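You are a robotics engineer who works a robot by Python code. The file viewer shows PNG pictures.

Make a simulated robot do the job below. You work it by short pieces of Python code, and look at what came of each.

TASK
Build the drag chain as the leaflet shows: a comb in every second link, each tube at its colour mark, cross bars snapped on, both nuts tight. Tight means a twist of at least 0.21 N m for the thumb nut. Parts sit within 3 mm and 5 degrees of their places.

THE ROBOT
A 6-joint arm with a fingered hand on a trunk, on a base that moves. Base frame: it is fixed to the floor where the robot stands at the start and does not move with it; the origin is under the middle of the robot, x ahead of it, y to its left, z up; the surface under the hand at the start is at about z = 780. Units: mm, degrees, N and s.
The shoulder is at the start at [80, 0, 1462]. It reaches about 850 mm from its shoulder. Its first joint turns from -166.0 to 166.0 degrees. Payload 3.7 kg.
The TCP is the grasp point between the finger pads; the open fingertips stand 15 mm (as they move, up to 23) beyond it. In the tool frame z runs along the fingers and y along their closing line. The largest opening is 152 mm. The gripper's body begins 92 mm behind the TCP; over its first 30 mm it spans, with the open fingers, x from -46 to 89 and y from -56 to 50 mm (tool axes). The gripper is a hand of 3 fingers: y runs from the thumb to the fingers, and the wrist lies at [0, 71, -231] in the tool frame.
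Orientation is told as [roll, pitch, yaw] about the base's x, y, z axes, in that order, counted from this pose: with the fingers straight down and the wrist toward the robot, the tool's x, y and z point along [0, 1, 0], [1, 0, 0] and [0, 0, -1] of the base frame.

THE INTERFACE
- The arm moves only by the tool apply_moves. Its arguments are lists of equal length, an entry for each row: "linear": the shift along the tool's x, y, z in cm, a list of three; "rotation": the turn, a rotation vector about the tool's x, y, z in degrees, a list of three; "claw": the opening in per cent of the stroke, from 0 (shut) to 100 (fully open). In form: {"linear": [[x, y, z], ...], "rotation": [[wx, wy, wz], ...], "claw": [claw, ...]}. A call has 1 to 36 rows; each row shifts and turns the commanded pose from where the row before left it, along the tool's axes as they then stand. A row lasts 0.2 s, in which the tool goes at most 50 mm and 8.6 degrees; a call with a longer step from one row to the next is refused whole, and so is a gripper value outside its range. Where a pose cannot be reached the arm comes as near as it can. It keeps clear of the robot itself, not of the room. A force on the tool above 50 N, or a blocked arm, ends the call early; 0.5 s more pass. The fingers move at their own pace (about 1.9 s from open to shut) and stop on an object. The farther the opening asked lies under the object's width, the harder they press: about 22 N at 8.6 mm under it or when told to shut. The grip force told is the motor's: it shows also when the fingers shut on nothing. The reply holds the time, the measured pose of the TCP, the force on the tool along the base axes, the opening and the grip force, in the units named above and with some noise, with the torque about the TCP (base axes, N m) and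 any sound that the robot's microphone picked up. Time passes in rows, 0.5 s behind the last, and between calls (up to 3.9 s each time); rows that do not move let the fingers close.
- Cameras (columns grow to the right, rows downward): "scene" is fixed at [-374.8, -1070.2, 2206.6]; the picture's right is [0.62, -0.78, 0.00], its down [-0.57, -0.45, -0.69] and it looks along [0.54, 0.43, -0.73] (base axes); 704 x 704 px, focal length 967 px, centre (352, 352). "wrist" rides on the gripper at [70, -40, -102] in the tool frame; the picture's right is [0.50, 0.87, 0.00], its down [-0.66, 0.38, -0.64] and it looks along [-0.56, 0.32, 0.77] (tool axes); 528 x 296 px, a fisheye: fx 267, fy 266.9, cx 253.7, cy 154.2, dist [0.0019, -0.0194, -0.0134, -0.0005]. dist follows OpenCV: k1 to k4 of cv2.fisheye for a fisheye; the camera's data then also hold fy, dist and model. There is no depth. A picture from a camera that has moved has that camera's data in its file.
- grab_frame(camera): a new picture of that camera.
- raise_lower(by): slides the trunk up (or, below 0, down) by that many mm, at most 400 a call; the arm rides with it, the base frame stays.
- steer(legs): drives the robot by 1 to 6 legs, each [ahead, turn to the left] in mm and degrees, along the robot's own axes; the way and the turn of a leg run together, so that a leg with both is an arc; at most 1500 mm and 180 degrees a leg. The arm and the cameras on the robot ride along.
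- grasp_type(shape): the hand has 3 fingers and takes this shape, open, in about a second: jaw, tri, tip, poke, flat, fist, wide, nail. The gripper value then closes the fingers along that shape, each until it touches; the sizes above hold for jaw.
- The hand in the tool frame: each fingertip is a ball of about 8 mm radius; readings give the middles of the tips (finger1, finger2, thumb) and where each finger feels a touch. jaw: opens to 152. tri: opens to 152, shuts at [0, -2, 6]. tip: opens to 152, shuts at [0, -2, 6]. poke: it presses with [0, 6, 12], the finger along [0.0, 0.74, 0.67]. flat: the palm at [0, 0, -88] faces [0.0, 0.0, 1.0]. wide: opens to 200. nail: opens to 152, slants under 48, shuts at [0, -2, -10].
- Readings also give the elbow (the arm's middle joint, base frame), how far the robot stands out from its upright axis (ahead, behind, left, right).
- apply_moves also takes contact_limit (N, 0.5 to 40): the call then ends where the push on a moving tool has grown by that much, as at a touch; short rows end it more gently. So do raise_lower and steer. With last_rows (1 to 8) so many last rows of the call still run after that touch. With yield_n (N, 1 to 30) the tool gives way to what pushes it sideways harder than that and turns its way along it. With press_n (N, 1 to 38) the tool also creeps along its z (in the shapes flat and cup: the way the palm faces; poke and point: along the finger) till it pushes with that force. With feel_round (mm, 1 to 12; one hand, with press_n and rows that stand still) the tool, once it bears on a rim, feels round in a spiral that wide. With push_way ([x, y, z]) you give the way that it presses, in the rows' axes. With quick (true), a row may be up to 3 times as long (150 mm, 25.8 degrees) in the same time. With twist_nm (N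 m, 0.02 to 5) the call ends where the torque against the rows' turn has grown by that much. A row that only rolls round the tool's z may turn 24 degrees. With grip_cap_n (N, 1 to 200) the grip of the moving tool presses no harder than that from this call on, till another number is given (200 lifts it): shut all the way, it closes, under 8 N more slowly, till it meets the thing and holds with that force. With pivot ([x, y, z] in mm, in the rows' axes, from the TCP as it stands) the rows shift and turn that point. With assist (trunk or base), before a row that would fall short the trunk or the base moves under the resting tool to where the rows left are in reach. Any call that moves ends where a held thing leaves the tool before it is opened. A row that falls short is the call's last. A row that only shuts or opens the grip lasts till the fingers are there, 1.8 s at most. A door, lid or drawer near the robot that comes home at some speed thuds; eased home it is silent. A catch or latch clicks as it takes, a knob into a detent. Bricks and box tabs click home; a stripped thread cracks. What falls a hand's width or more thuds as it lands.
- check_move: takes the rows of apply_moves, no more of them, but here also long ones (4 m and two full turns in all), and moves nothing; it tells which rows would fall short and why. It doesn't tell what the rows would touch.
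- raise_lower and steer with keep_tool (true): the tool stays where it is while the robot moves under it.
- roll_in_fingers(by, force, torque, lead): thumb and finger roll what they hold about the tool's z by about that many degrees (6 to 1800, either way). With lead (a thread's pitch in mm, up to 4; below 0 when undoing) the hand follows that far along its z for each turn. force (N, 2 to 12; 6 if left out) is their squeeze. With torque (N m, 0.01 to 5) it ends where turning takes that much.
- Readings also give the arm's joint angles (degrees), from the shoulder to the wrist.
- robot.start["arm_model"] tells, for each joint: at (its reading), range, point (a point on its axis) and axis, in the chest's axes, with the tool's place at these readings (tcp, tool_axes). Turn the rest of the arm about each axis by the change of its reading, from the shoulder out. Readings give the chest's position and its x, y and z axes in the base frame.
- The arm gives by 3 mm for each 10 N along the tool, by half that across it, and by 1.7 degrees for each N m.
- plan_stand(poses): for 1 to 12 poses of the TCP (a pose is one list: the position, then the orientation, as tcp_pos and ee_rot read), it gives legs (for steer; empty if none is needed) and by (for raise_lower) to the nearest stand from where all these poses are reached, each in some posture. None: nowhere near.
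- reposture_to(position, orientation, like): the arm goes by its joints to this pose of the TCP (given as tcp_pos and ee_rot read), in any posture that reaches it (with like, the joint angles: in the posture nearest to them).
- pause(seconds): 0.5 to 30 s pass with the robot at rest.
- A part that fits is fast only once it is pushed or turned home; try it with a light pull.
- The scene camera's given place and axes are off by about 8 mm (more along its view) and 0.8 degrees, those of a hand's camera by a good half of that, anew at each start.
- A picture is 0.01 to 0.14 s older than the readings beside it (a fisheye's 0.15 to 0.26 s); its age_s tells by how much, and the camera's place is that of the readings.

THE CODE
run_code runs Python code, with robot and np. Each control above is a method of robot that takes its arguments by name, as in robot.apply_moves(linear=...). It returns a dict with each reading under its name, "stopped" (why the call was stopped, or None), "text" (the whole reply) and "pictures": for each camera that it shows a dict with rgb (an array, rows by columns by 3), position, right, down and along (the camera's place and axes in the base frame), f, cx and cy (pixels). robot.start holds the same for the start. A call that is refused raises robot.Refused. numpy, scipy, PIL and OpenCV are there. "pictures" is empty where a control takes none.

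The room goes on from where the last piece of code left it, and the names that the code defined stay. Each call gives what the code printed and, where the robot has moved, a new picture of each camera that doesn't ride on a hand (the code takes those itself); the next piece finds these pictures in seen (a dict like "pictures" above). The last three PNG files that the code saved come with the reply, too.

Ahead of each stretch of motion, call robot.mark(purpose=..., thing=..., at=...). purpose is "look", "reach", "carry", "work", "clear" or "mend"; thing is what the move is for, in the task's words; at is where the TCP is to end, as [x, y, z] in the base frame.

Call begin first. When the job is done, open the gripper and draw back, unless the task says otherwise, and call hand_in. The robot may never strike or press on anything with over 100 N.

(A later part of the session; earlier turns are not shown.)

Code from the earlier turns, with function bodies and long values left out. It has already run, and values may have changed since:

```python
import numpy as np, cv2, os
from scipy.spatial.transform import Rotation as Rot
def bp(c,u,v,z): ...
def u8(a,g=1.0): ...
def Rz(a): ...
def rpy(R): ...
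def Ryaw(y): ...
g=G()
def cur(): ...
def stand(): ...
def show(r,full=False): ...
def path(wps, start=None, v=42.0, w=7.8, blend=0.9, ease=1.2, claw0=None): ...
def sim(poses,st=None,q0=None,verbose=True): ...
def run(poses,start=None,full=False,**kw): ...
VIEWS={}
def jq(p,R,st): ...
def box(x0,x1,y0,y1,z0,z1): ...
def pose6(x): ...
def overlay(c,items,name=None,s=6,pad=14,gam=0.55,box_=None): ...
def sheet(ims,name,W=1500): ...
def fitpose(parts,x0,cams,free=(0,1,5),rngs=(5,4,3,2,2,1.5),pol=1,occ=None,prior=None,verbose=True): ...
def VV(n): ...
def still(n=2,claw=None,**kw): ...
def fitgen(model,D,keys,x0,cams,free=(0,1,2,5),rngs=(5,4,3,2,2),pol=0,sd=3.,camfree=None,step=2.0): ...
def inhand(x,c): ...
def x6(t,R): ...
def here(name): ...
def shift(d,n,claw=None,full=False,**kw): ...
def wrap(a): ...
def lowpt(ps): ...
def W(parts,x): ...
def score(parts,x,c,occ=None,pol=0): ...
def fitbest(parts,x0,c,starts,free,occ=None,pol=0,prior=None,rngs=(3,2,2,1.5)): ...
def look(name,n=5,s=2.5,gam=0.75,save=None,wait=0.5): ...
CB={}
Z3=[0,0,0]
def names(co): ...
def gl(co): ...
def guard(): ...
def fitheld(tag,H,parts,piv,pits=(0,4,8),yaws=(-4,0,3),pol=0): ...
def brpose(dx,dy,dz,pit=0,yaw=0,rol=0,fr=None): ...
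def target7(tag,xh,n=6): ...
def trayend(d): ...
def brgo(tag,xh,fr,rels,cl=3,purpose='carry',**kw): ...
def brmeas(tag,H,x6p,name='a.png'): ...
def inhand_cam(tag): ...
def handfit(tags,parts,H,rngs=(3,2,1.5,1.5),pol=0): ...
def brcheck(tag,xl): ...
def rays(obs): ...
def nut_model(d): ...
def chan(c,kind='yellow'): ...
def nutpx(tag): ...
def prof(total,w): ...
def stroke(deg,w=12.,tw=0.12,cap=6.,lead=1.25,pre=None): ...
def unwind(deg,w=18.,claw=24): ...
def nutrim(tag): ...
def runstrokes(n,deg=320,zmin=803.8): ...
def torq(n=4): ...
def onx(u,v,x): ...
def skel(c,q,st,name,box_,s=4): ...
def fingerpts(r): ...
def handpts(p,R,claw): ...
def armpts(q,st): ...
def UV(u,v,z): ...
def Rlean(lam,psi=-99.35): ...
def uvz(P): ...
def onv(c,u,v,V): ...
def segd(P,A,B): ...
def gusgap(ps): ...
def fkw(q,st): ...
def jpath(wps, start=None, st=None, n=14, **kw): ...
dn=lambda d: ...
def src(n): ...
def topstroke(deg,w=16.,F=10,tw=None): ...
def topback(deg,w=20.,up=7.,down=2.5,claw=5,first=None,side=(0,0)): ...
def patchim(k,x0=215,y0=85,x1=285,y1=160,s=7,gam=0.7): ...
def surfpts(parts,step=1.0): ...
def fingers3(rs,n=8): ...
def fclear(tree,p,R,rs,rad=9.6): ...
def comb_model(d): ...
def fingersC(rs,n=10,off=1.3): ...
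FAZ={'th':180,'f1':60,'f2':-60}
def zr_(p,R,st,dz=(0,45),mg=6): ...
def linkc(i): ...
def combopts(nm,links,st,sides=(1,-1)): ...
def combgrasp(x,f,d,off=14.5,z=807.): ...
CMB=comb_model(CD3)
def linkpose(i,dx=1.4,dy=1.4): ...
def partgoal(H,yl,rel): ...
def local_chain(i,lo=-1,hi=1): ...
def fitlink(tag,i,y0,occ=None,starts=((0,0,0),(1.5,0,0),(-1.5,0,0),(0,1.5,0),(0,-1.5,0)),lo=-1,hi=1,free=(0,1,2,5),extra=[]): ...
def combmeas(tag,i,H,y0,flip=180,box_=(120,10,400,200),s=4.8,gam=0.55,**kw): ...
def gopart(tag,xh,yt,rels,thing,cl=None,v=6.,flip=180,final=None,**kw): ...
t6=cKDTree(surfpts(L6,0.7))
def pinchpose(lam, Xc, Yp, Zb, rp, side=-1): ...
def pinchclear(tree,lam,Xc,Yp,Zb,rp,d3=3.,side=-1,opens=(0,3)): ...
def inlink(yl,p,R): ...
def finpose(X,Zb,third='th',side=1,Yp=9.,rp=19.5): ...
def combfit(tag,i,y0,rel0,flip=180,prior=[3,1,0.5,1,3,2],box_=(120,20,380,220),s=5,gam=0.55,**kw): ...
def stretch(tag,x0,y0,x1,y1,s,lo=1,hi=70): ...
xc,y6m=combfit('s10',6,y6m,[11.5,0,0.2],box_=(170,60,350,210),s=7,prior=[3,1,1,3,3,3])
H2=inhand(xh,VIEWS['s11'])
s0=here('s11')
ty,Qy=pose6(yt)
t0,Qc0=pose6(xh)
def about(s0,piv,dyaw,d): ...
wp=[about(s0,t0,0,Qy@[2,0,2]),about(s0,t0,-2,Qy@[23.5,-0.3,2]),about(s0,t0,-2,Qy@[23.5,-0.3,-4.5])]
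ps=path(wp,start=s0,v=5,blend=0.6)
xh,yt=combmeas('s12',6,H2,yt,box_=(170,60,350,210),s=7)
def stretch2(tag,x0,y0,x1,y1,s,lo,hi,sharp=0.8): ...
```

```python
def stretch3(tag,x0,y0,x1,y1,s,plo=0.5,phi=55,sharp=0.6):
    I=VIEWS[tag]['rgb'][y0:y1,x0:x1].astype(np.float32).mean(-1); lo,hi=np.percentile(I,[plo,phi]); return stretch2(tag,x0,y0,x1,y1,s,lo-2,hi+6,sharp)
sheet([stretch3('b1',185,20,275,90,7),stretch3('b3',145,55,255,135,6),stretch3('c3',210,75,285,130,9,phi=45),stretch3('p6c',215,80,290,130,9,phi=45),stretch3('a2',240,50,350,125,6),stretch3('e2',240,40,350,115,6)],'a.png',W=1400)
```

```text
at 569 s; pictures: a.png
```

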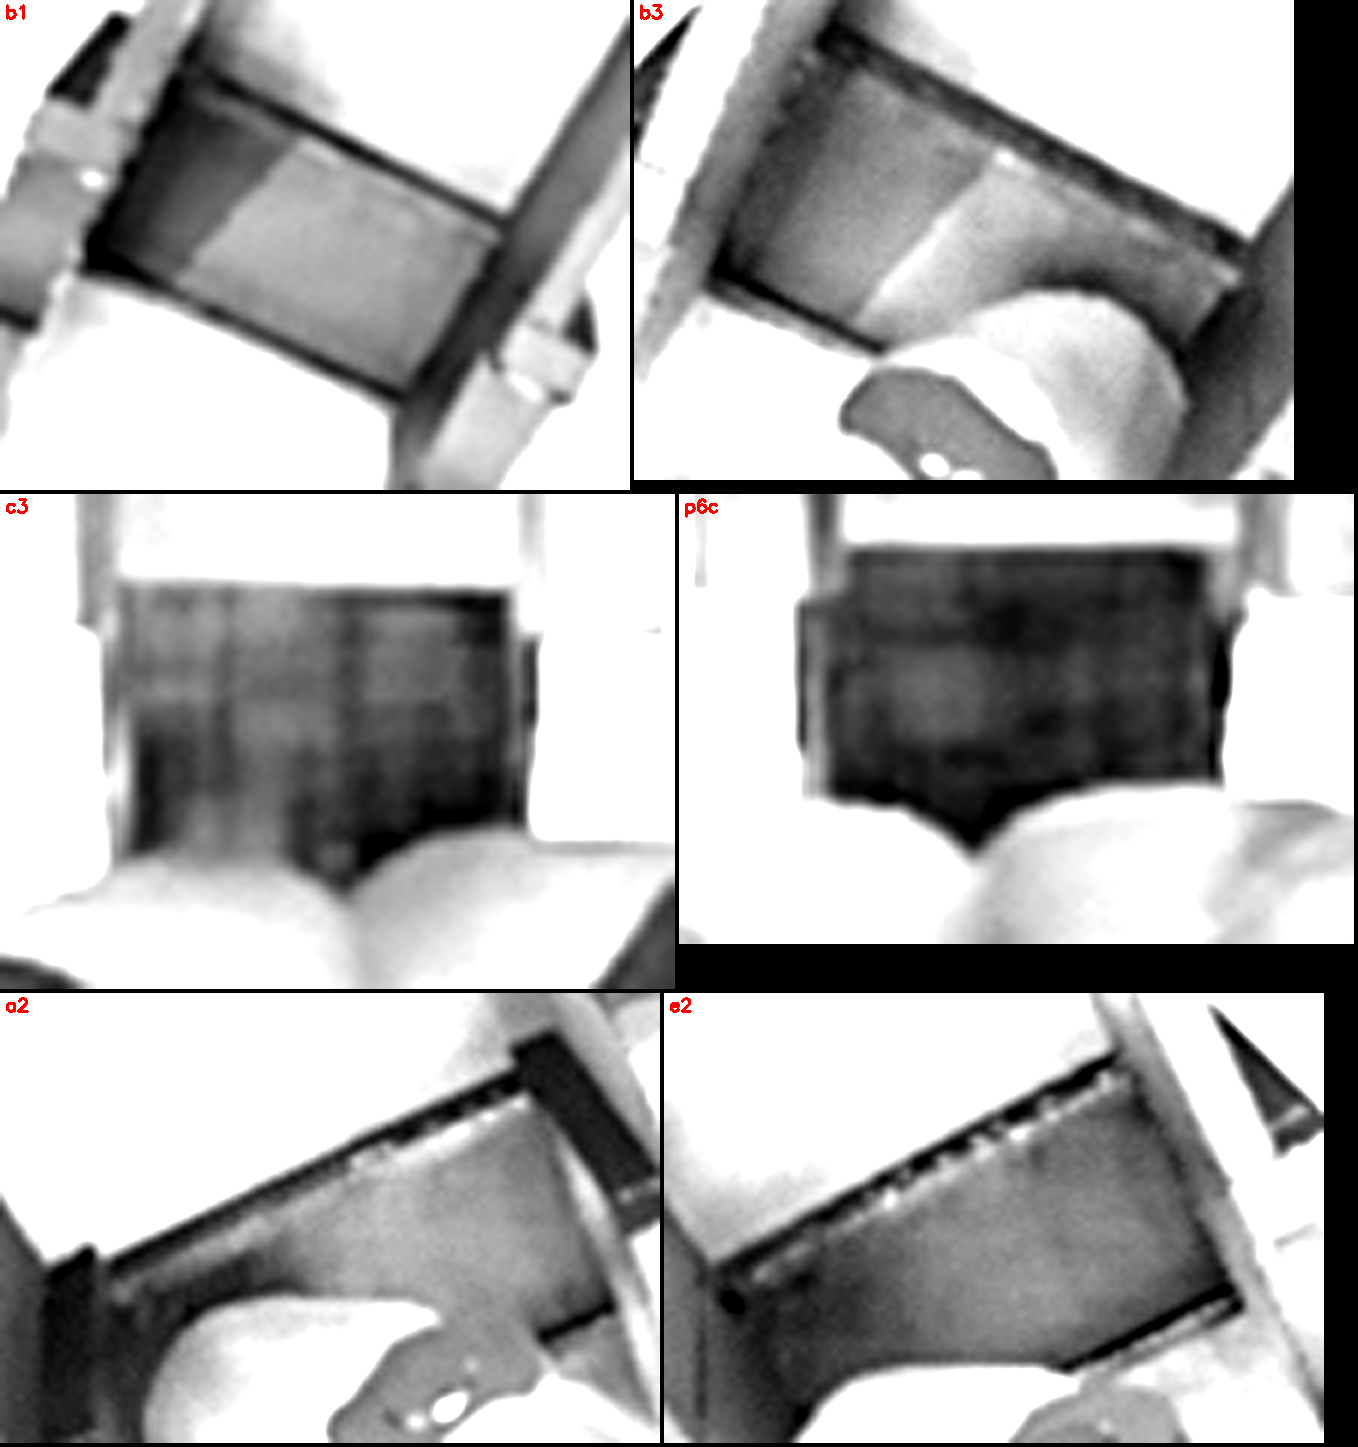

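```python
H2=inhand(xh,VIEWS['s12']); s0=here('s12'); ty,Qy=pose6(yt); t0,Qc0=pose6(xh)
ps=[about(s0,t0,-1.7,Qy@[0.8,0,0.3])+(g.claw,)]+[about(s0,t0,-1.7,Qy@[0.8,0,-z])+(g.claw,) for z in (0.3,1.6,2.9,4.2)]
robot.mark(purpose='mend',thing='comb',at=ps[-1][0].round(1).tolist())
r=run(ps,start=s0,contact_limit=3); look('s13')
xh,yt=combmeas('s13',6,H2,yt,box_=(170,60,350,210),s=7)
```

```text
STOP: None time_s 570.7 | tcp_pos [461.6, -259.5, 808.1] | ee_rot [-0.4, -0.1, 167.0] | force [0.6, -0.7, 2.6] | ft_torque [0.03, 0.02, 0.0] | opening 21.7 | grasp_force 0.1 | fingertips [[16.5, 10.6, 6.0], [-17.0, 9.6, 6.7], [0.7, -19.1, 6.2]] | joint angles [51.0, -14.9, 0.0, 116.1, 28.9, -73.4, 132.8] | chest position [204.0, -55.8, 1360.3]
   > touch: [[9.8, 10.4, 4.6], [-9.9, 11.2, 7.0], -]
   > joints allow a turn about the tool's z of: [30.0, -60.0]
fit [444.56, -255.61, 784.17, -0.6, -4.49, 81.14] n 138 med 0.34 in 0.78
  score 0.347 [-0.33, -0.46, -0.05, 0.0, 0.0, -0.15]
  score 0.347 [-0.3, -0.45, -0.04, 0.0, 0.0, -0.15]
  score 0.347 [-0.34, -0.46, -0.05, 0.0, 0.0, -0.15]
  score 0.347 [-0.33, -0.45, 0.01, 0.0, 0.0, -0.17]
COMB in link [35.87, 0.88, 3.07, 0.6, 4.49, 0.52]
at 571 s; pictures: scene, a.png
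```

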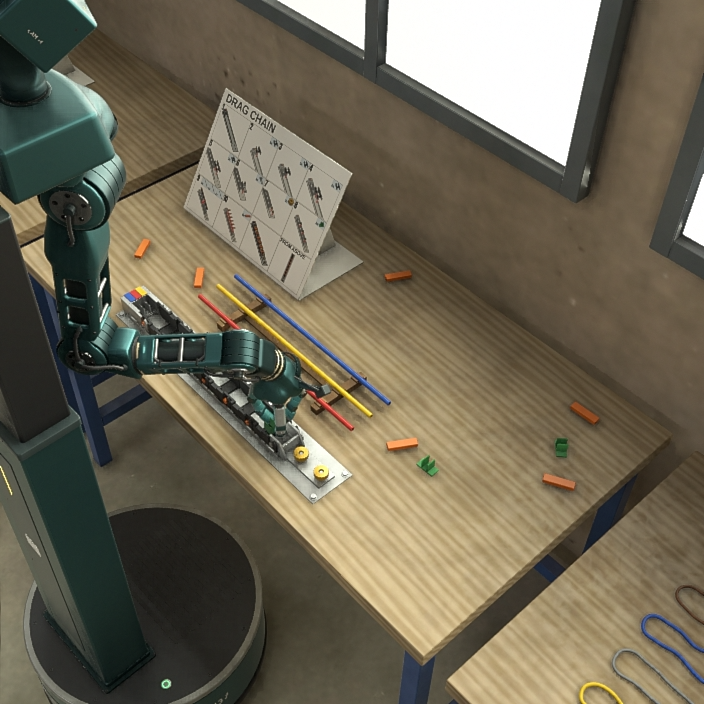

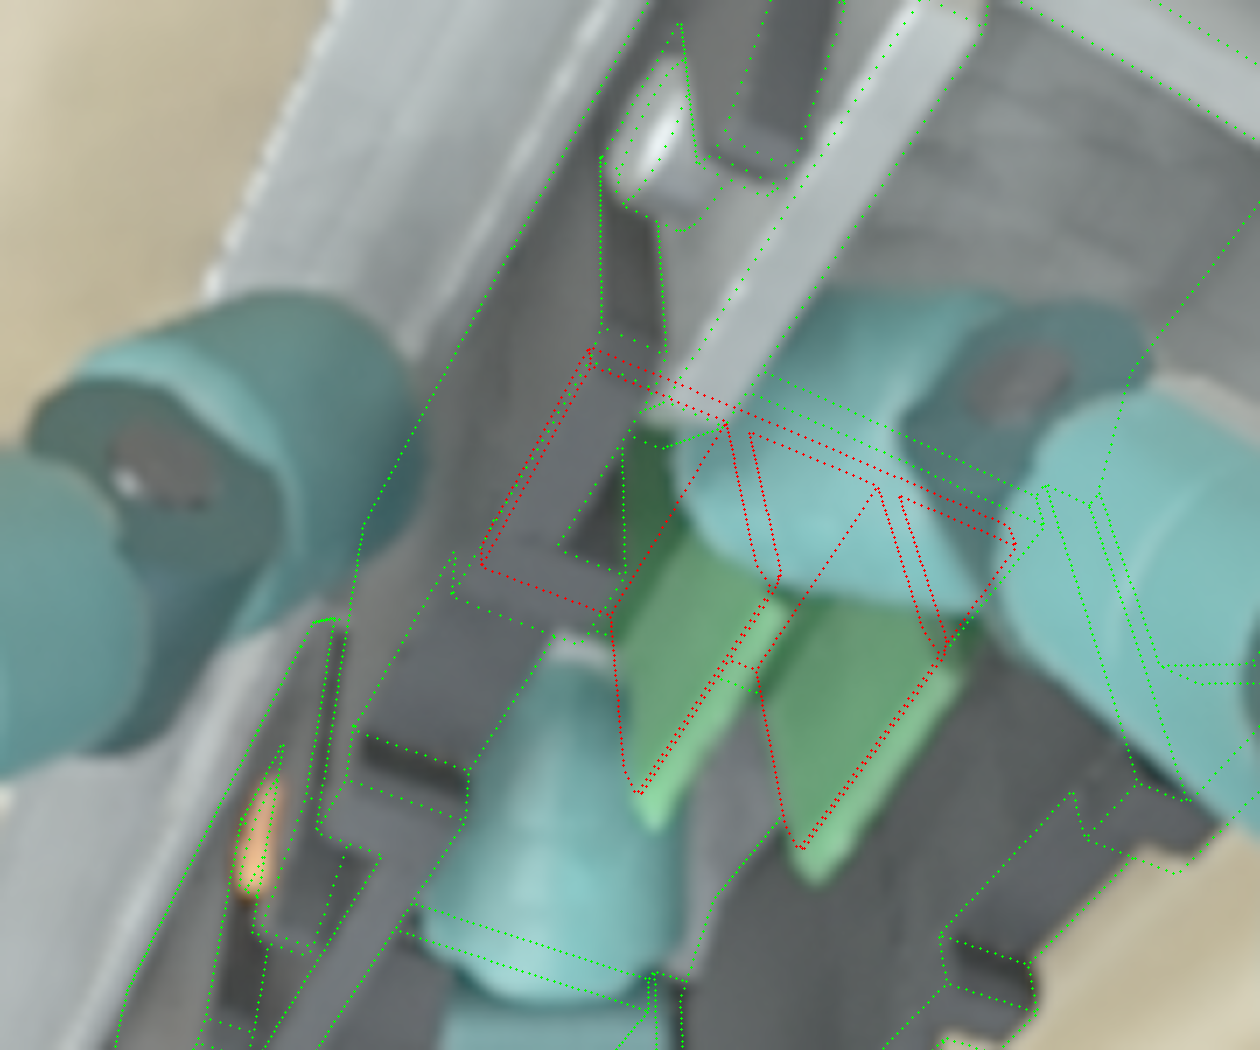

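```python
def combfit2(tag,yl,rels,flip=180,prior=[3,1,3,3,5,3],box_=(170,90,330,200),s=8,gam=0.6,i=6,show_=True):
    c=VV(tag); ty,Qy=pose6(yl); M=local_chain(i); occ=W(M,yl); res=[]
    for rl in rels:
        t,Q=pose6(list(rl)+[0]*(6-len(rl))); x0=x6(ty+Qy@t,Qy@Q@Rz(flip))
        x=fitpose(CMB,x0,[c],free=range(6),rngs=(3,2,1.5,1.5),pol=0,occ=occ,prior=prior,verbose=False); res.append((score(CMB,x,c,occ,0),x))
    res.sort(key=lambda a:-a[0])
    for sc,x in res[:4]: t,Q=pose6(x); print(' %.3f'%sc,x6(Qy.T@(t-ty),Qy.T@Q@Rz(-flip)).round(2))
    x=res[0][1]; im=overlay(c,[(CMB,pose6(x),occ)],s=s,box_=box_,gam=gam)
    return x,im
ims=[]
y12,_=fitlink('s12',6,yt)
for tag,yl in (('s12',y12),('s13',yt)):
    x,im=combfit2(tag,yl,[[X,0.3,Z,0,pt,0] for X in (34.5,35.5) for Z in (5.5,7,8.5) for pt in (-3,3)],box_=(235,105,325,195),s=8); ims.append(im)
xh=x; sheet(ims,'a.png')
```

```text
score 0.337 [0.32, 0.45, 0.04, 0.0, 0.0, 0.16]
  score 0.337 [0.32, 0.45, 0.04, 0.0, 0.0, 0.16]
  score 0.337 [0.32, 0.45, 0.04, 0.0, 0.0, 0.16]
  score 0.337 [0.32, 0.45, 0.04, 0.0, 0.0, 0.16]
 0.574 [34.5  0.3  7.2  0.5  4.   1.1]
 0.574 [34.5  0.3  7.2  0.5  3.9  1.1]
 0.574 [34.6  0.4  7.3  0.5  4.   1.1]
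 0.570 [34.7  0.5  7.4  0.5  3.8  1.2]
 0.521 [34.6 -0.1  6.3  0.7  7.1  0.4]
 0.520 [35.2  0.3  7.   0.7  6.9  0.5]
 0.520 [34.9  0.1  6.6  0.7  7.   0.4]
 0.519 [35.1  0.2  6.8  0.7  6.8  0.6]
at 571 s; pictures: a.png
```

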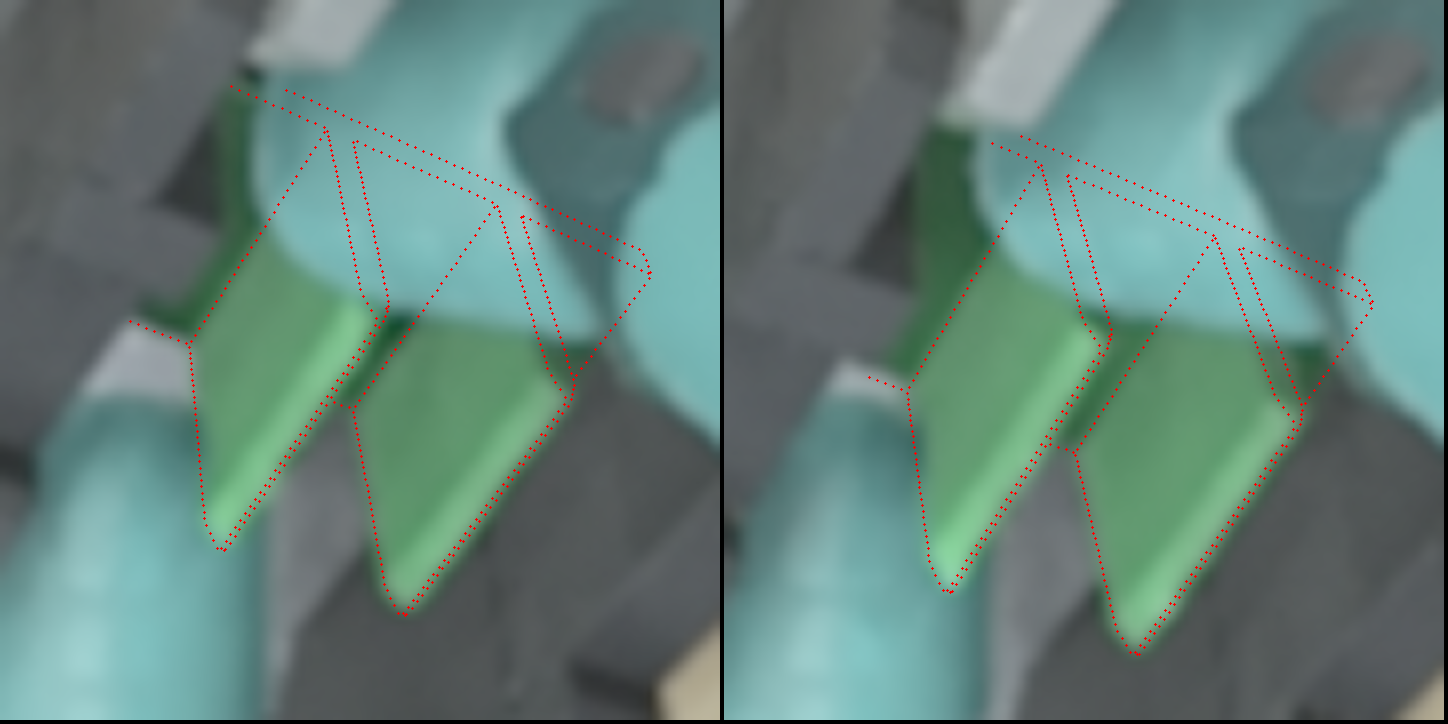

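```python
s0=here('s13'); ty,Qy=pose6(yt); t0,Qc0=pose6(xh)
def about3(s0,piv,rv,d): M=Qy@Rot.from_rotvec(np.radians(rv)).as_matrix()@Qy.T; return piv+M@(s0[0]-piv)+Qy@np.array(d,float),M@s0[1],g.claw
ps=[about3(s0,t0,[0,0,0],[0,0,2.2]),about3(s0,t0,[0,-3,0],[0.8,0,2.6]),about3(s0,t0,[0,-6,0],[1.6,0,2.4])]+[about3(s0,t0,[0,-6,0],[1.6,0,z]) for z in (1.2,0,-1.2,-2.2)]
for p,R,_ in ps[::3]: print([round(t6.query((p+F@R.T-ty)@Qy)[0].min()-9.3,1) for F in fingersC([19.4,19.8,19.1])])
r=run(ps,start=s0,contact_limit=3); look('s14')
yt,_=fitlink('s14',6,yt)
xh,im=combfit2('s14',yt,[[X,0.3,Z,0,pt,0] for X in (34.5,36) for Z in (3.5,5.5,7.5) for pt in (-3,3)],box_=(235,105,325,195),s=8); sheet([im],'a.png')
ty,Qy=pose6(yt); print('TCP',Qy.T@(here('s14')[0]-ty))
```

```text
[np.float64(3.1), np.float64(1.1), np.float64(1.3)]
[np.float64(3.1), np.float64(1.1), np.float64(1.3)]
[np.float64(3.1), np.float64(1.1), np.float64(1.3)]
STOP: None time_s 573.1 | tcp_pos [463.3, -259.4, 807.0] | ee_rot [5.7, 0.4, 167.0] | force [0.6, 0.0, 1.7] | ft_torque [0.01, 0.01, -0.05] | opening 22.9 | grasp_force 0.0 | fingertips [[16.5, 10.6, 6.0], [-17.0, 9.6, 6.7], [0.7, -19.1, 6.2]] | joint angles [46.2, -18.0, 0.0, 117.8, 23.7, -66.2, 133.9] | chest position [204.0, -55.7, 1360.3]
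   > touch: [[9.9, 11.4, 4.9], [-12.7, 10.9, 10.0], [-0.1, -15.8, 11.9]]
   > joints allow a turn about the tool's z of: [20.0, -70.0]
  score 0.346 [0.8, 1.22, 1.6, 0.0, 0.0, 0.06]
  score 0.345 [0.77, 1.22, 1.62, 0.0, 0.0, 0.05]
  score 0.344 [0.75, 1.21, 1.61, 0.0, 0.0, 0.03]
  score 0.344 [0.69, 1.2, 1.59, 0.0, 0.0, 0.02]
 0.553 [35.2 -0.5  5.1  0.9  1.   0. ]
 0.553 [35.2 -0.5  5.   0.9  1.   0. ]
 0.550 [35.6 -0.2  5.5  0.9  0.7  0.1]
 0.550 [35.6 -0.2  5.5  0.9  0.6  0.1]
TCP [35.9 19.2 24.2]
at 574 s; pictures: scene, a.png
```

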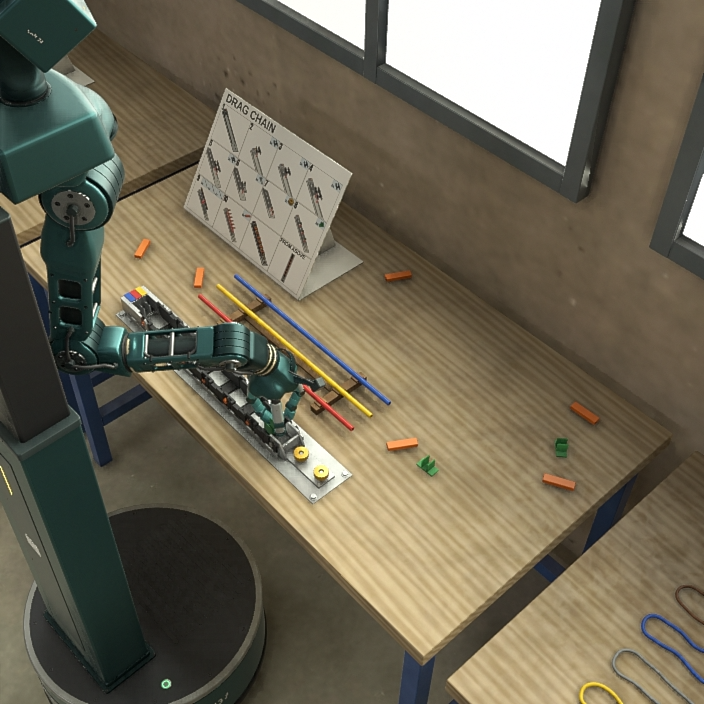

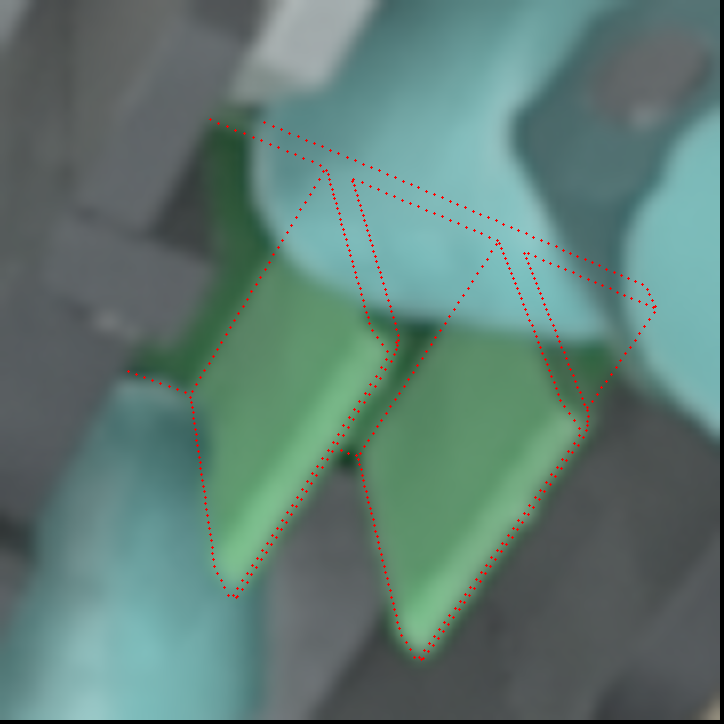

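```python
s0=here('s14'); y6m=yt.copy(); ty,Qy=pose6(yt)
A=(s0[0]+[0,0,1.5],s0[1],21); g.claw=21
B=inlink(yt,[35.5,19,52],Ryaw(-92)); C=inlink(yt,[35,-1.5,53],Ryaw(-90))
ps=[(s0[0],s0[1],21),A]+path([B+(21,),C+(2,)],start=A[:2],v=14,blend=0.5); sim(ps)
print(min(t6.query((p+np.vstack(fingersC([8+0.76*c_]*3))@R.T-ty)@Qy)[0].min()-9.3 for p,R,c_ in ps))
robot.mark(purpose='work',thing='comb',at=inlink(yt,[35,-1.5,45],Ryaw(-90))[0].round(1).tolist())
r=run(ps,start=s0,grip_cap_n=200); look('s15')
yt,_=fitlink('s15',6,yt); ty,Qy=pose6(yt); print('TCP',Qy.T@(here('s15')[0]-ty))
xh,im=combfit2('s15',yt,[[X,0,Z,0,0,0] for X in (34.5,36) for Z in (3.5,5.5)],box_=(190,60,320,170),s=8); sheet([im],'a.png')
```

```text
rows 7 margin 24 maxdq 6 leaflet 307 armlow 957 end [55.0, -16.0, 123.0, 32.0, -82.0, 129.0]  
2.754754981486398
STOP: None time_s 576.4 | tcp_pos [441.8, -253.7, 834.6] | ee_rot [-0.2, 0.0, 170.4] | force [-0.4, 0.8, 0.5] | ft_torque [-0.01, 0.04, 0.01] | opening 10.0 | grasp_force 4.9 | fingertips [[12.6, 6.4, 6.2], [-13.1, 6.8, 5.8], [0.2, -12.8, 6.3]] | joint angles [55.8, -16.3, 0.0, 123.0, 31.7, -82.0, 128.7] | chest position [204.1, -55.9, 1360.3]
   > joints allow a turn about the tool's z of: [30.0, -50.0]
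  score 0.371 [0.43, -1.09, -0.59, 0.0, 0.0, -0.13]
  score 0.365 [0.44, -1.05, -0.56, 0.0, 0.0, -0.09]
  score 0.363 [0.44, -1.04, -0.59, 0.0, 0.0, -0.07]
  score 0.361 [0.43, -1.02, -0.61, 0.0, 0.0, -0.06]
TCP [35.  -1.2 51.4]
 0.295 [35.9  0.5  7.7  0.1  2.7  0.1]
 0.294 [35.6  0.4  7.1  0.1  2.8  0.2]
 0.280 [35.5 -0.3  3.9  0.2 -0.4  0.4]
 0.273 [35.9 -0.   4.9  0.2 -0.5  0.3]
at 577 s; pictures: scene, a.png
```

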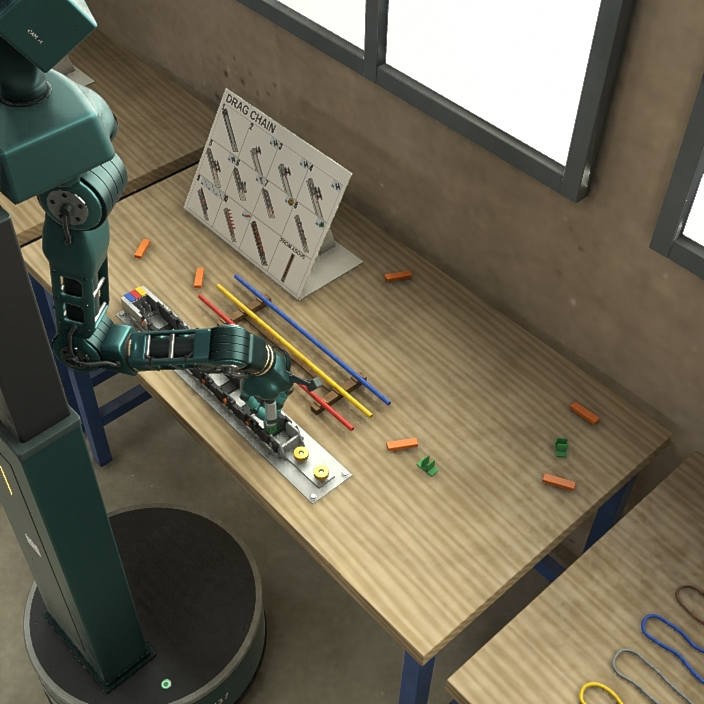

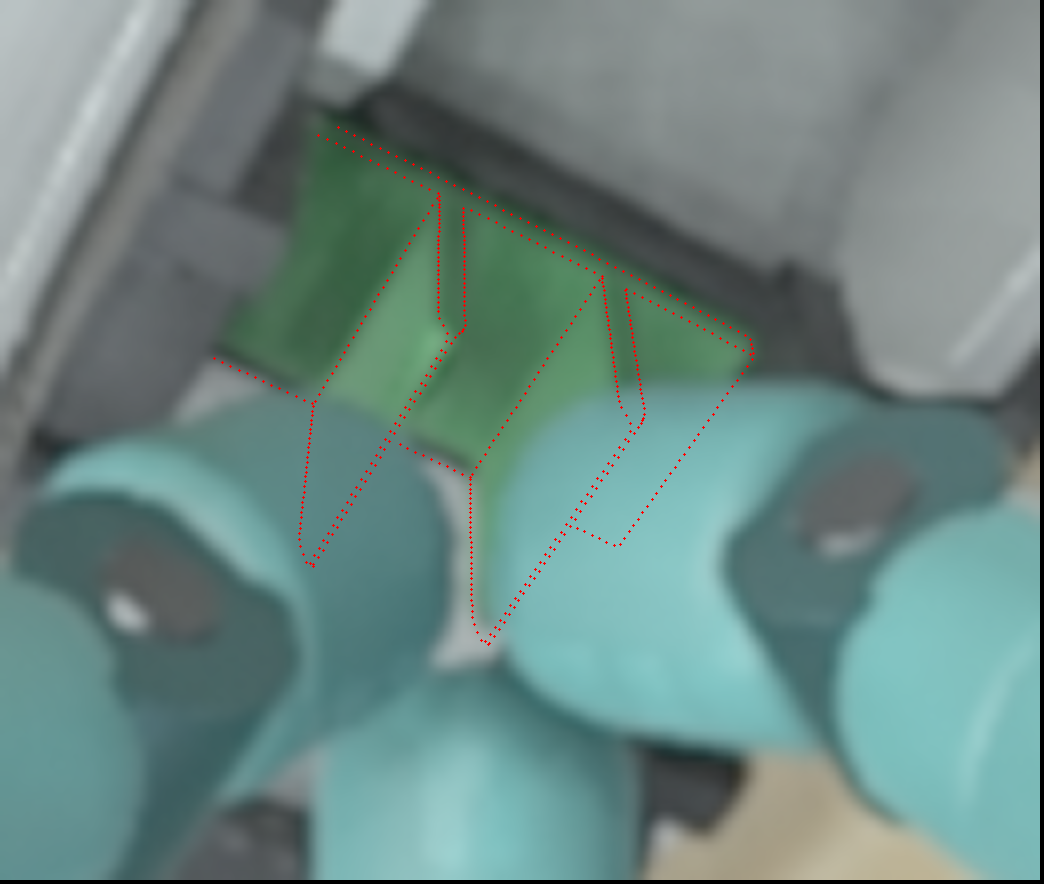

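```python
print(g.last['fingertips'],g.last['opening'],g.last['grasp_force'])
r=show(robot.apply_moves(linear=[[0,0,0.3]]*2+[[0,0,0.15]]*5,rotation=[Z3]*7,claw=[g.claw]*7,contact_limit=12)); look('s16')
yt,_=fitlink('s16',6,yt); ty,Qy=pose6(yt); print('TCP',Qy.T@(here('s16')[0]-ty))
xh,im=combfit2('s16',yt,[[X,0,Z,0,0,0] for X in (34.5,36) for Z in (3.5,5.5)],box_=(190,60,320,170),s=8); sheet([im],'a.png')
```

```text
[[5.6, 4.3, 4.1], [-5.1, 3.5, 4.4], [0.0, -7.2, 4.2]] 6.5 4.5
STOP: stopped in row 7: the force on the tool changed by as much as was asked; the commanded pose now lies on the row's line, as far along as the tool got time_s 578.9 | tcp_pos [440.9, -254.7, 828.1] | ee_rot [-0.2, -0.1, 170.3] | force [-0.3, -0.5, 4.9] | ft_torque [0.02, 0.01, -0.03] | opening 2.2 | grasp_force 0.0 | fingertips [[7.8, 5.1, 6.2], [-7.6, 5.0, 6.8], [0.1, -9.6, 6.1]] | joint angles [55.9, -16.4, 0.0, 121.7, 31.8, -80.9, 127.9] | chest position [203.7, -55.6, 1360.2]
   > touch: [[7.2, 5.2, 16.2], [-6.9, 5.0, 16.0], -]
   > joints allow a turn about the tool's z of: [30.0, -50.0]
   > stopped in row 7: the force on the tool changed by as much as was asked; the commanded pose now lies on the row's line, as far along as the tool got
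  score 0.376 [-0.38, -0.07, -0.01, 0.0, 0.0, -0.09]
  score 0.376 [-0.38, -0.06, -0.02, 0.0, 0.0, -0.09]
  score 0.376 [-0.38, -0.06, -0.02, 0.0, 0.0, -0.09]
  score 0.375 [-0.39, -0.06, -0.03, 0.0, 0.0, -0.08]
TCP [35.9 -1.8 45.5]
 0.288 [35.6  0.1  3.3  0.3 -0.2 -0.3]
 0.263 [35.7  0.5  5.5 -0.3  1.6 -1.5]
 0.260 [35.9  0.6  5.7 -0.3  1.5 -1.3]
 0.255 [35.9  0.5  5.5 -0.3  1.5 -1.3]
at 579 s; pictures: scene, a.png
```

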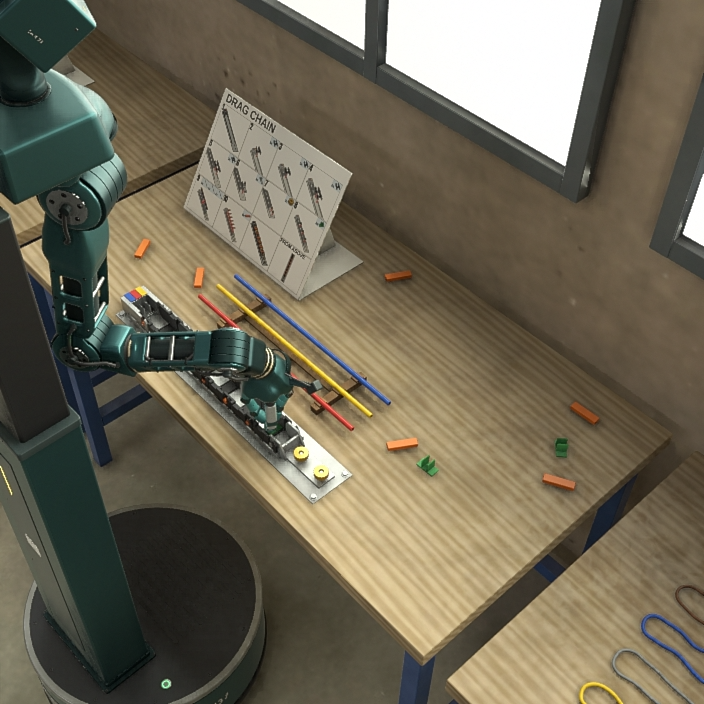

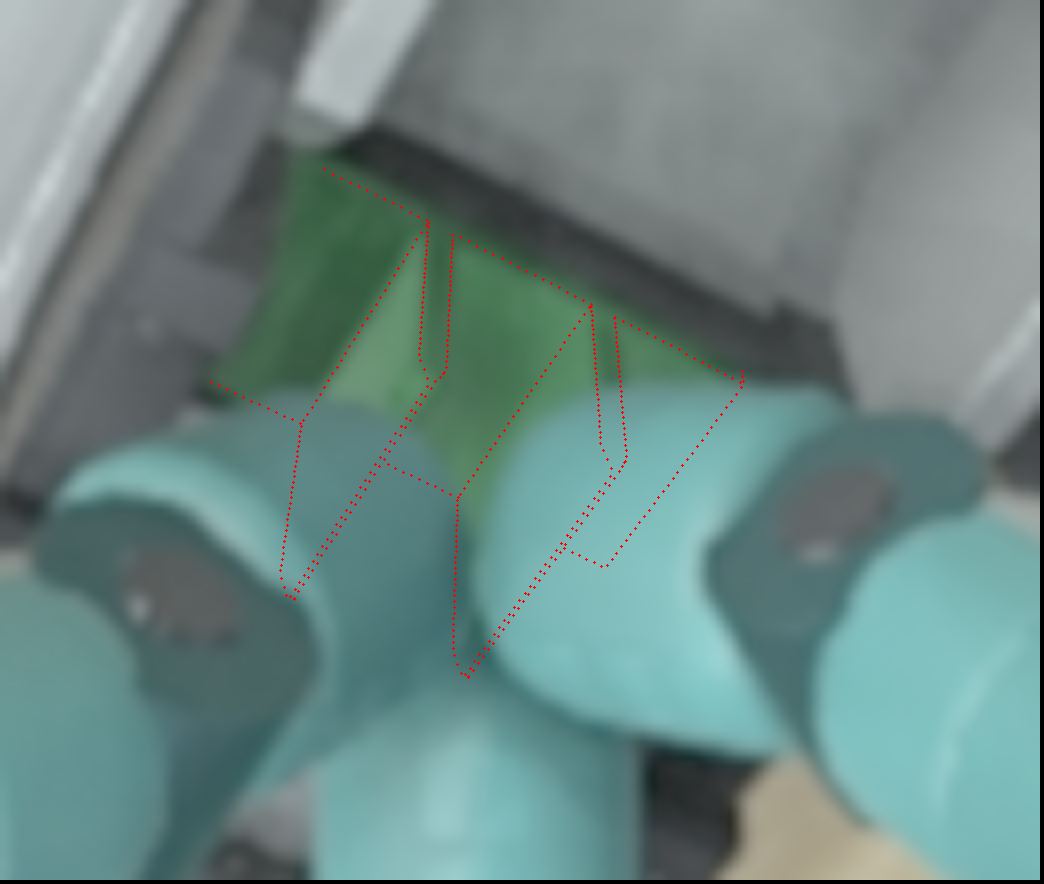

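```python
def fingrasp(x,f,d,Yp=9.,zb=20.):
    az=x[5]+d; return np.r_[x[:2]+(Yp+10.4)*Rz(az)[:2,0],778.5+zb+6],Ryaw(wrap(az-FAZ[f]))
CB['m'][2]=778.5
Gp,GR=fingrasp(CB['m'],'f2',90); p,R=cur(); print(Gp,rpy(GR),jq(Gp,GR,stand()))
ps=path([(p+[0,0,20],R,6),(np.r_[p[:2]*0.3+Gp[:2]*0.7,852],Ryaw(150),24),(Gp+[0,0,34],GR,24)],v=42); sim(ps); print(lowpt(ps[2:]))
robot.mark(purpose='reach',thing='comb',at=Gp.round(1).tolist())
r=run(ps); look('t3'); c=VV('t3')
x=fitpose(CMB,CB['m'],[c],free=(0,1,5),rngs=(8,6,4,3,2,1.5),pol=0)
overlay(c,[(CMB,pose6(x))],'a.png',s=4,gam=0.8,box_=(100,0,400,210)); print(here('t3')[0])
```

```text
[ 567.3 -513.7  804.5] [  0.    0.  143.1] ([53, 31, 56, 20, -51, 149], 23)
rows 9 margin 20 maxdq 12 leaflet 337 armlow 955 end [53.0, 30.0, 65.0, 18.0, -59.0, 152.0]  
822.9000000000075
STOP: None time_s 581.7 | tcp_pos [568.3, -514.3, 838.2] | ee_rot [0.2, -0.1, 143.3] | force [0.1, -0.2, 0.3] | ft_torque [0.01, 0.0, 0.0] | opening 36.3 | grasp_force 0.1 | fingertips [[23.0, 13.6, 5.5], [-23.0, 12.6, 4.8], [0.0, -26.4, 6.0]] | joint angles [52.7, 30.3, 0.0, 64.3, 17.5, -58.4, 151.9] | chest position [204.0, -56.1, 1360.3]
   > joints allow a turn about the tool's z of: [10.0, -60.0]
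fit [564.24, -532.42, 778.5, 0.0, 0.0, -6.83] n 236 med 0.25 in 0.86
[ 569.  -513.8  837.8]
at 582 s; pictures: scene, a.png
```

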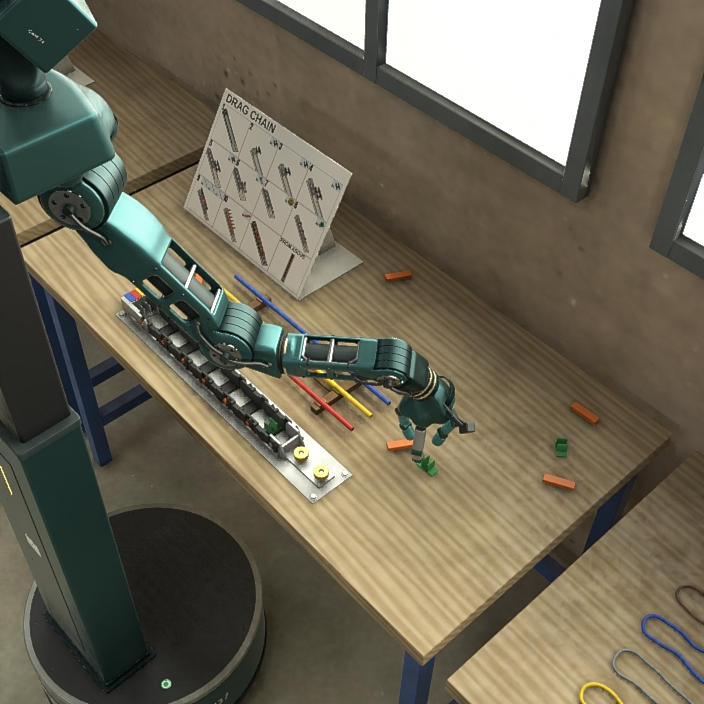

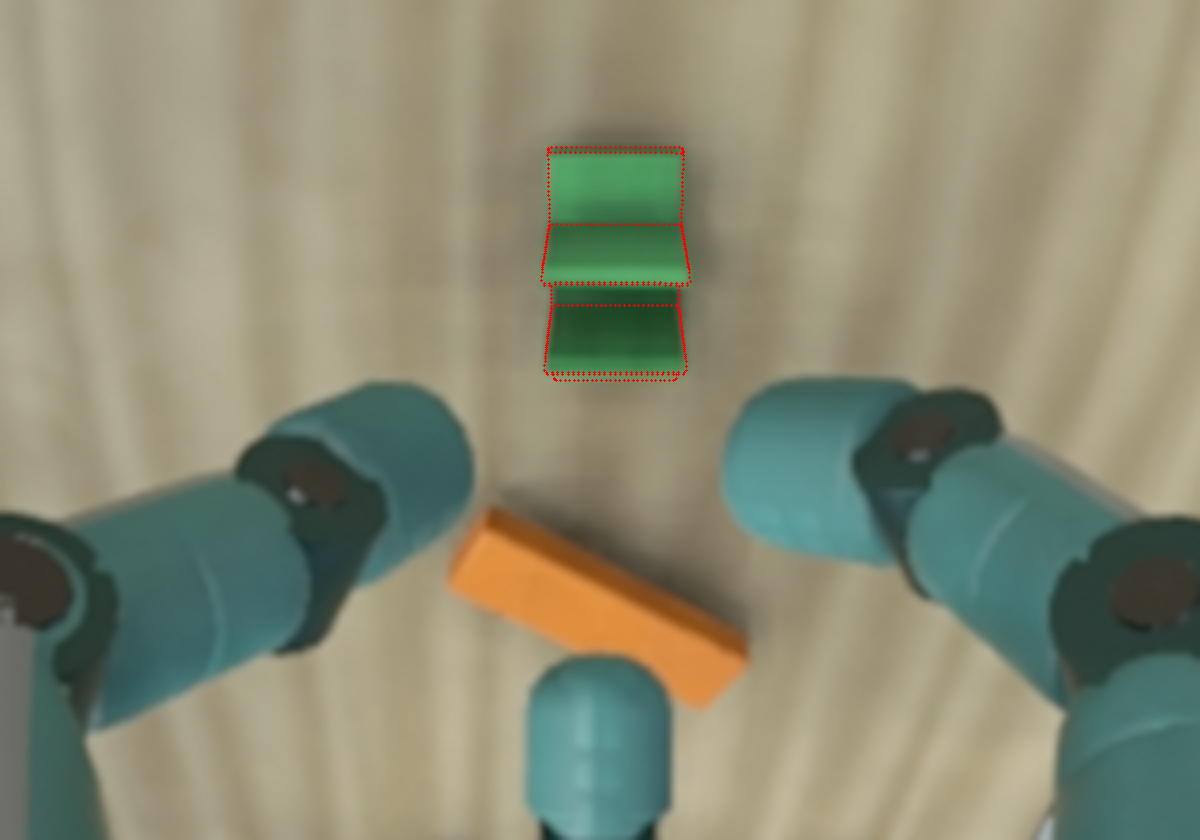

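```python
CB['m']=x.copy(); c=VV('t3')
B=np.array([bp(c,u,v,786.5) for u,v in ((221,131.8),(211.8,145),(276,177.5),(287.3,165.3))]); print(B.round(1),np.linalg.norm(B[0]-B[1]),np.linalg.norm(B[1]-B[2]))
d=(B[3]+B[2]-B[0]-B[1]); xb0=np.r_[B.mean(0)[:2],778.5,0,0,np.degrees(np.arctan2(d[1],d[0]))]
def bar_model(d): return [box(-d['l'],d['l'],-d['w'],d['w'],0,d['h'])]
cams=[c]+[VV(k) for k in ('n3','q10')]
RD=dict(l=28.5,w=8.,h=8.)
for cc in cams: fitpose(bar_model(RD),xb0,[cc],free=(0,1,5),rngs=(5,3,2),pol=0)
xb,RD=fitgen(bar_model,RD,['l','w','h'],xb0,cams,free=(0,1,5),rngs=(4,3,2,1.5),camfree=1.0,step=1.0)
sheet([overlay(cc,[(bar_model(RD),pose6(fitpose(bar_model(RD),xb,[cc],free=(0,1,5),rngs=(3,2),pol=0)))],s=8,gam=0.9,pad=8) for cc in cams],'a.png')
```

```text
[[ 592.1 -489.5  786.5]
 [ 601.1 -478.7  786.5]
 [ 556.7 -439.6  786.5]
 [ 547.1 -452.   786.5]] 14.034740307687395 59.135162302775804
fit [574.99, -465.05, 778.5, 0.0, 0.0, 140.13] n 140 med 0.21 in 0.85
fit [574.1, -465.47, 778.5, 0.0, 0.0, 139.34] n 78 med 0.21 in 0.87
fit [574.16, -466.85, 778.5, 0.0, 0.0, 139.38] n 87 med 0.16 in 0.80
pose [574.41, -465.92, 778.5, 0.0, 0.0, 139.78] {'l': 29.1, 'w': 7.9, 'h': 8.0} [[0.1, -0.9, 0.2, 0.0, -0.0, 0.0], [-0.1, -0.0, -0.4, -0.0, -0.0, -0.0], [-0.3, 0.4, 0.5, -0.0, 0.0, -0.0]]
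fit [574.65, -464.78, 778.5, 0.0, 0.0, 140.14] n 144 med 0.16 in 0.97
fit [574.56, -465.93, 778.5, 0.0, 0.0, 139.44] n 81 med 0.15 in 0.88
fit [574.02, -466.78, 778.5, 0.0, 0.0, 139.27] n 89 med 0.14 in 0.79
at 582 s; pictures: a.png
```

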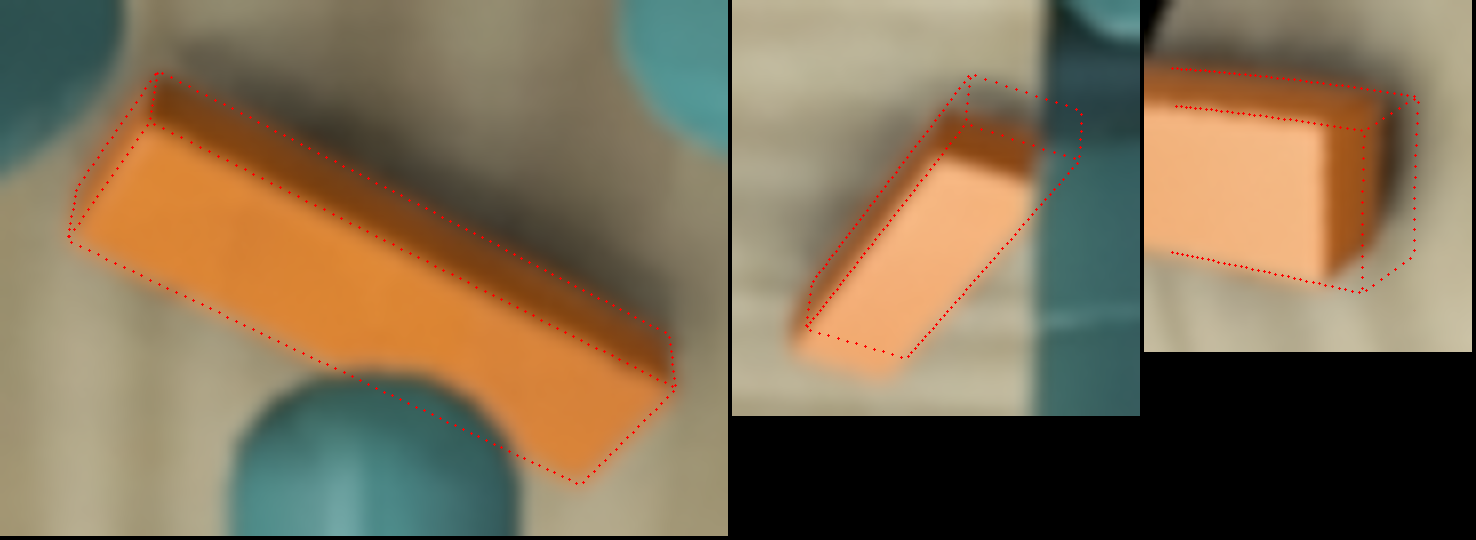

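```python
BAR=bar_model(dict(l=29.,w=8.,h=8.)); BB={'a':np.array([574.6,-465,778.5,0,0,140])}
Gp,GR=fingrasp(CB['m'],'f2',90,Yp=9.0); s0=here('t3')
ps=path([(Gp+[0,0,12],GR,23),(Gp,GR,22)],start=s0,v=14); sim(ps)
r=run(ps,start=s0); r=show(still(1,claw=13,grip_cap_n=8)); look('t4',wait=0.5); r=g.last; print(np.hypot(*np.array(r['fingertips'])[:,:2].T),r.get('touch'),r['grasp_force'],r['opening'])
c=VV('t4'); x=fitbest(CMB,CB['m'],c,[[0,0,0],[0,1.5,0],[0,-1.5,0]],range(6),rngs=(4,3,2,1.5),prior=[3,3,0.5,2,3,4]); print(here('t4')[0])
overlay(c,[(CMB,pose6(x))],'a.png',s=7,gam=0.8,box_=(170,50,330,190))
```

```text
rows 4 margin 21 maxdq 3 leaflet 429 armlow 997 end [53.0, 31.0, 56.0, 20.0, -51.0, 149.0]  
STOP: None time_s 583.3 | tcp_pos [566.4, -511.6, 803.8] | ee_rot [-0.3, -0.1, 143.5] | force [-1.2, 0.6, 0.7] | ft_torque [0.04, -0.01, 0.0] | opening 34.9 | grasp_force 0.0 | fingertips [[21.9, 13.2, 5.8], [-21.8, 12.5, 6.0], [-1.2, -24.9, 5.3]] | joint angles [53.2, 30.7, 0.0, 55.8, 20.2, -51.0, 148.1] | chest position [204.0, -56.2, 1360.3]
   > joints allow a turn about the tool's z of: [10.0, -50.0]
STOP: None time_s 584.4 | tcp_pos [566.4, -511.6, 804.0] | ee_rot [-0.2, 0.0, 143.4] | force [-0.2, 0.9, -1.1] | ft_torque [-0.01, 0.01, 0.01] | opening 22.4 | grasp_force 3.8 | fingertips [[13.2, 8.1, 3.8], [-12.2, 7.3, 4.2], [0.7, -15.0, 4.6]] | joint angles [53.2, 30.7, 0.0, 55.9, 20.2, -51.0, 148.1] | chest position [204.1, -56.0, 1360.3]
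   > mean force: [-0.08, 0.2, -0.11]
   > joints allow a turn about the tool's z of: [10.0, -50.0]
[17.2 17.4 17.4] None 0.1 19.5
  score 0.427 [1.28, -5.08, -0.03, -1.25, -0.65, -15.14]
  score 0.164 [-0.19, -3.23, -0.08, 0.11, 0.87, -5.24]
  score 0.147 [-0.36, -2.88, 14.66, 2.89, 2.99, -2.07]
[ 567.5 -513.7  803.6]
at 585 s; pictures: scene, a.png
```

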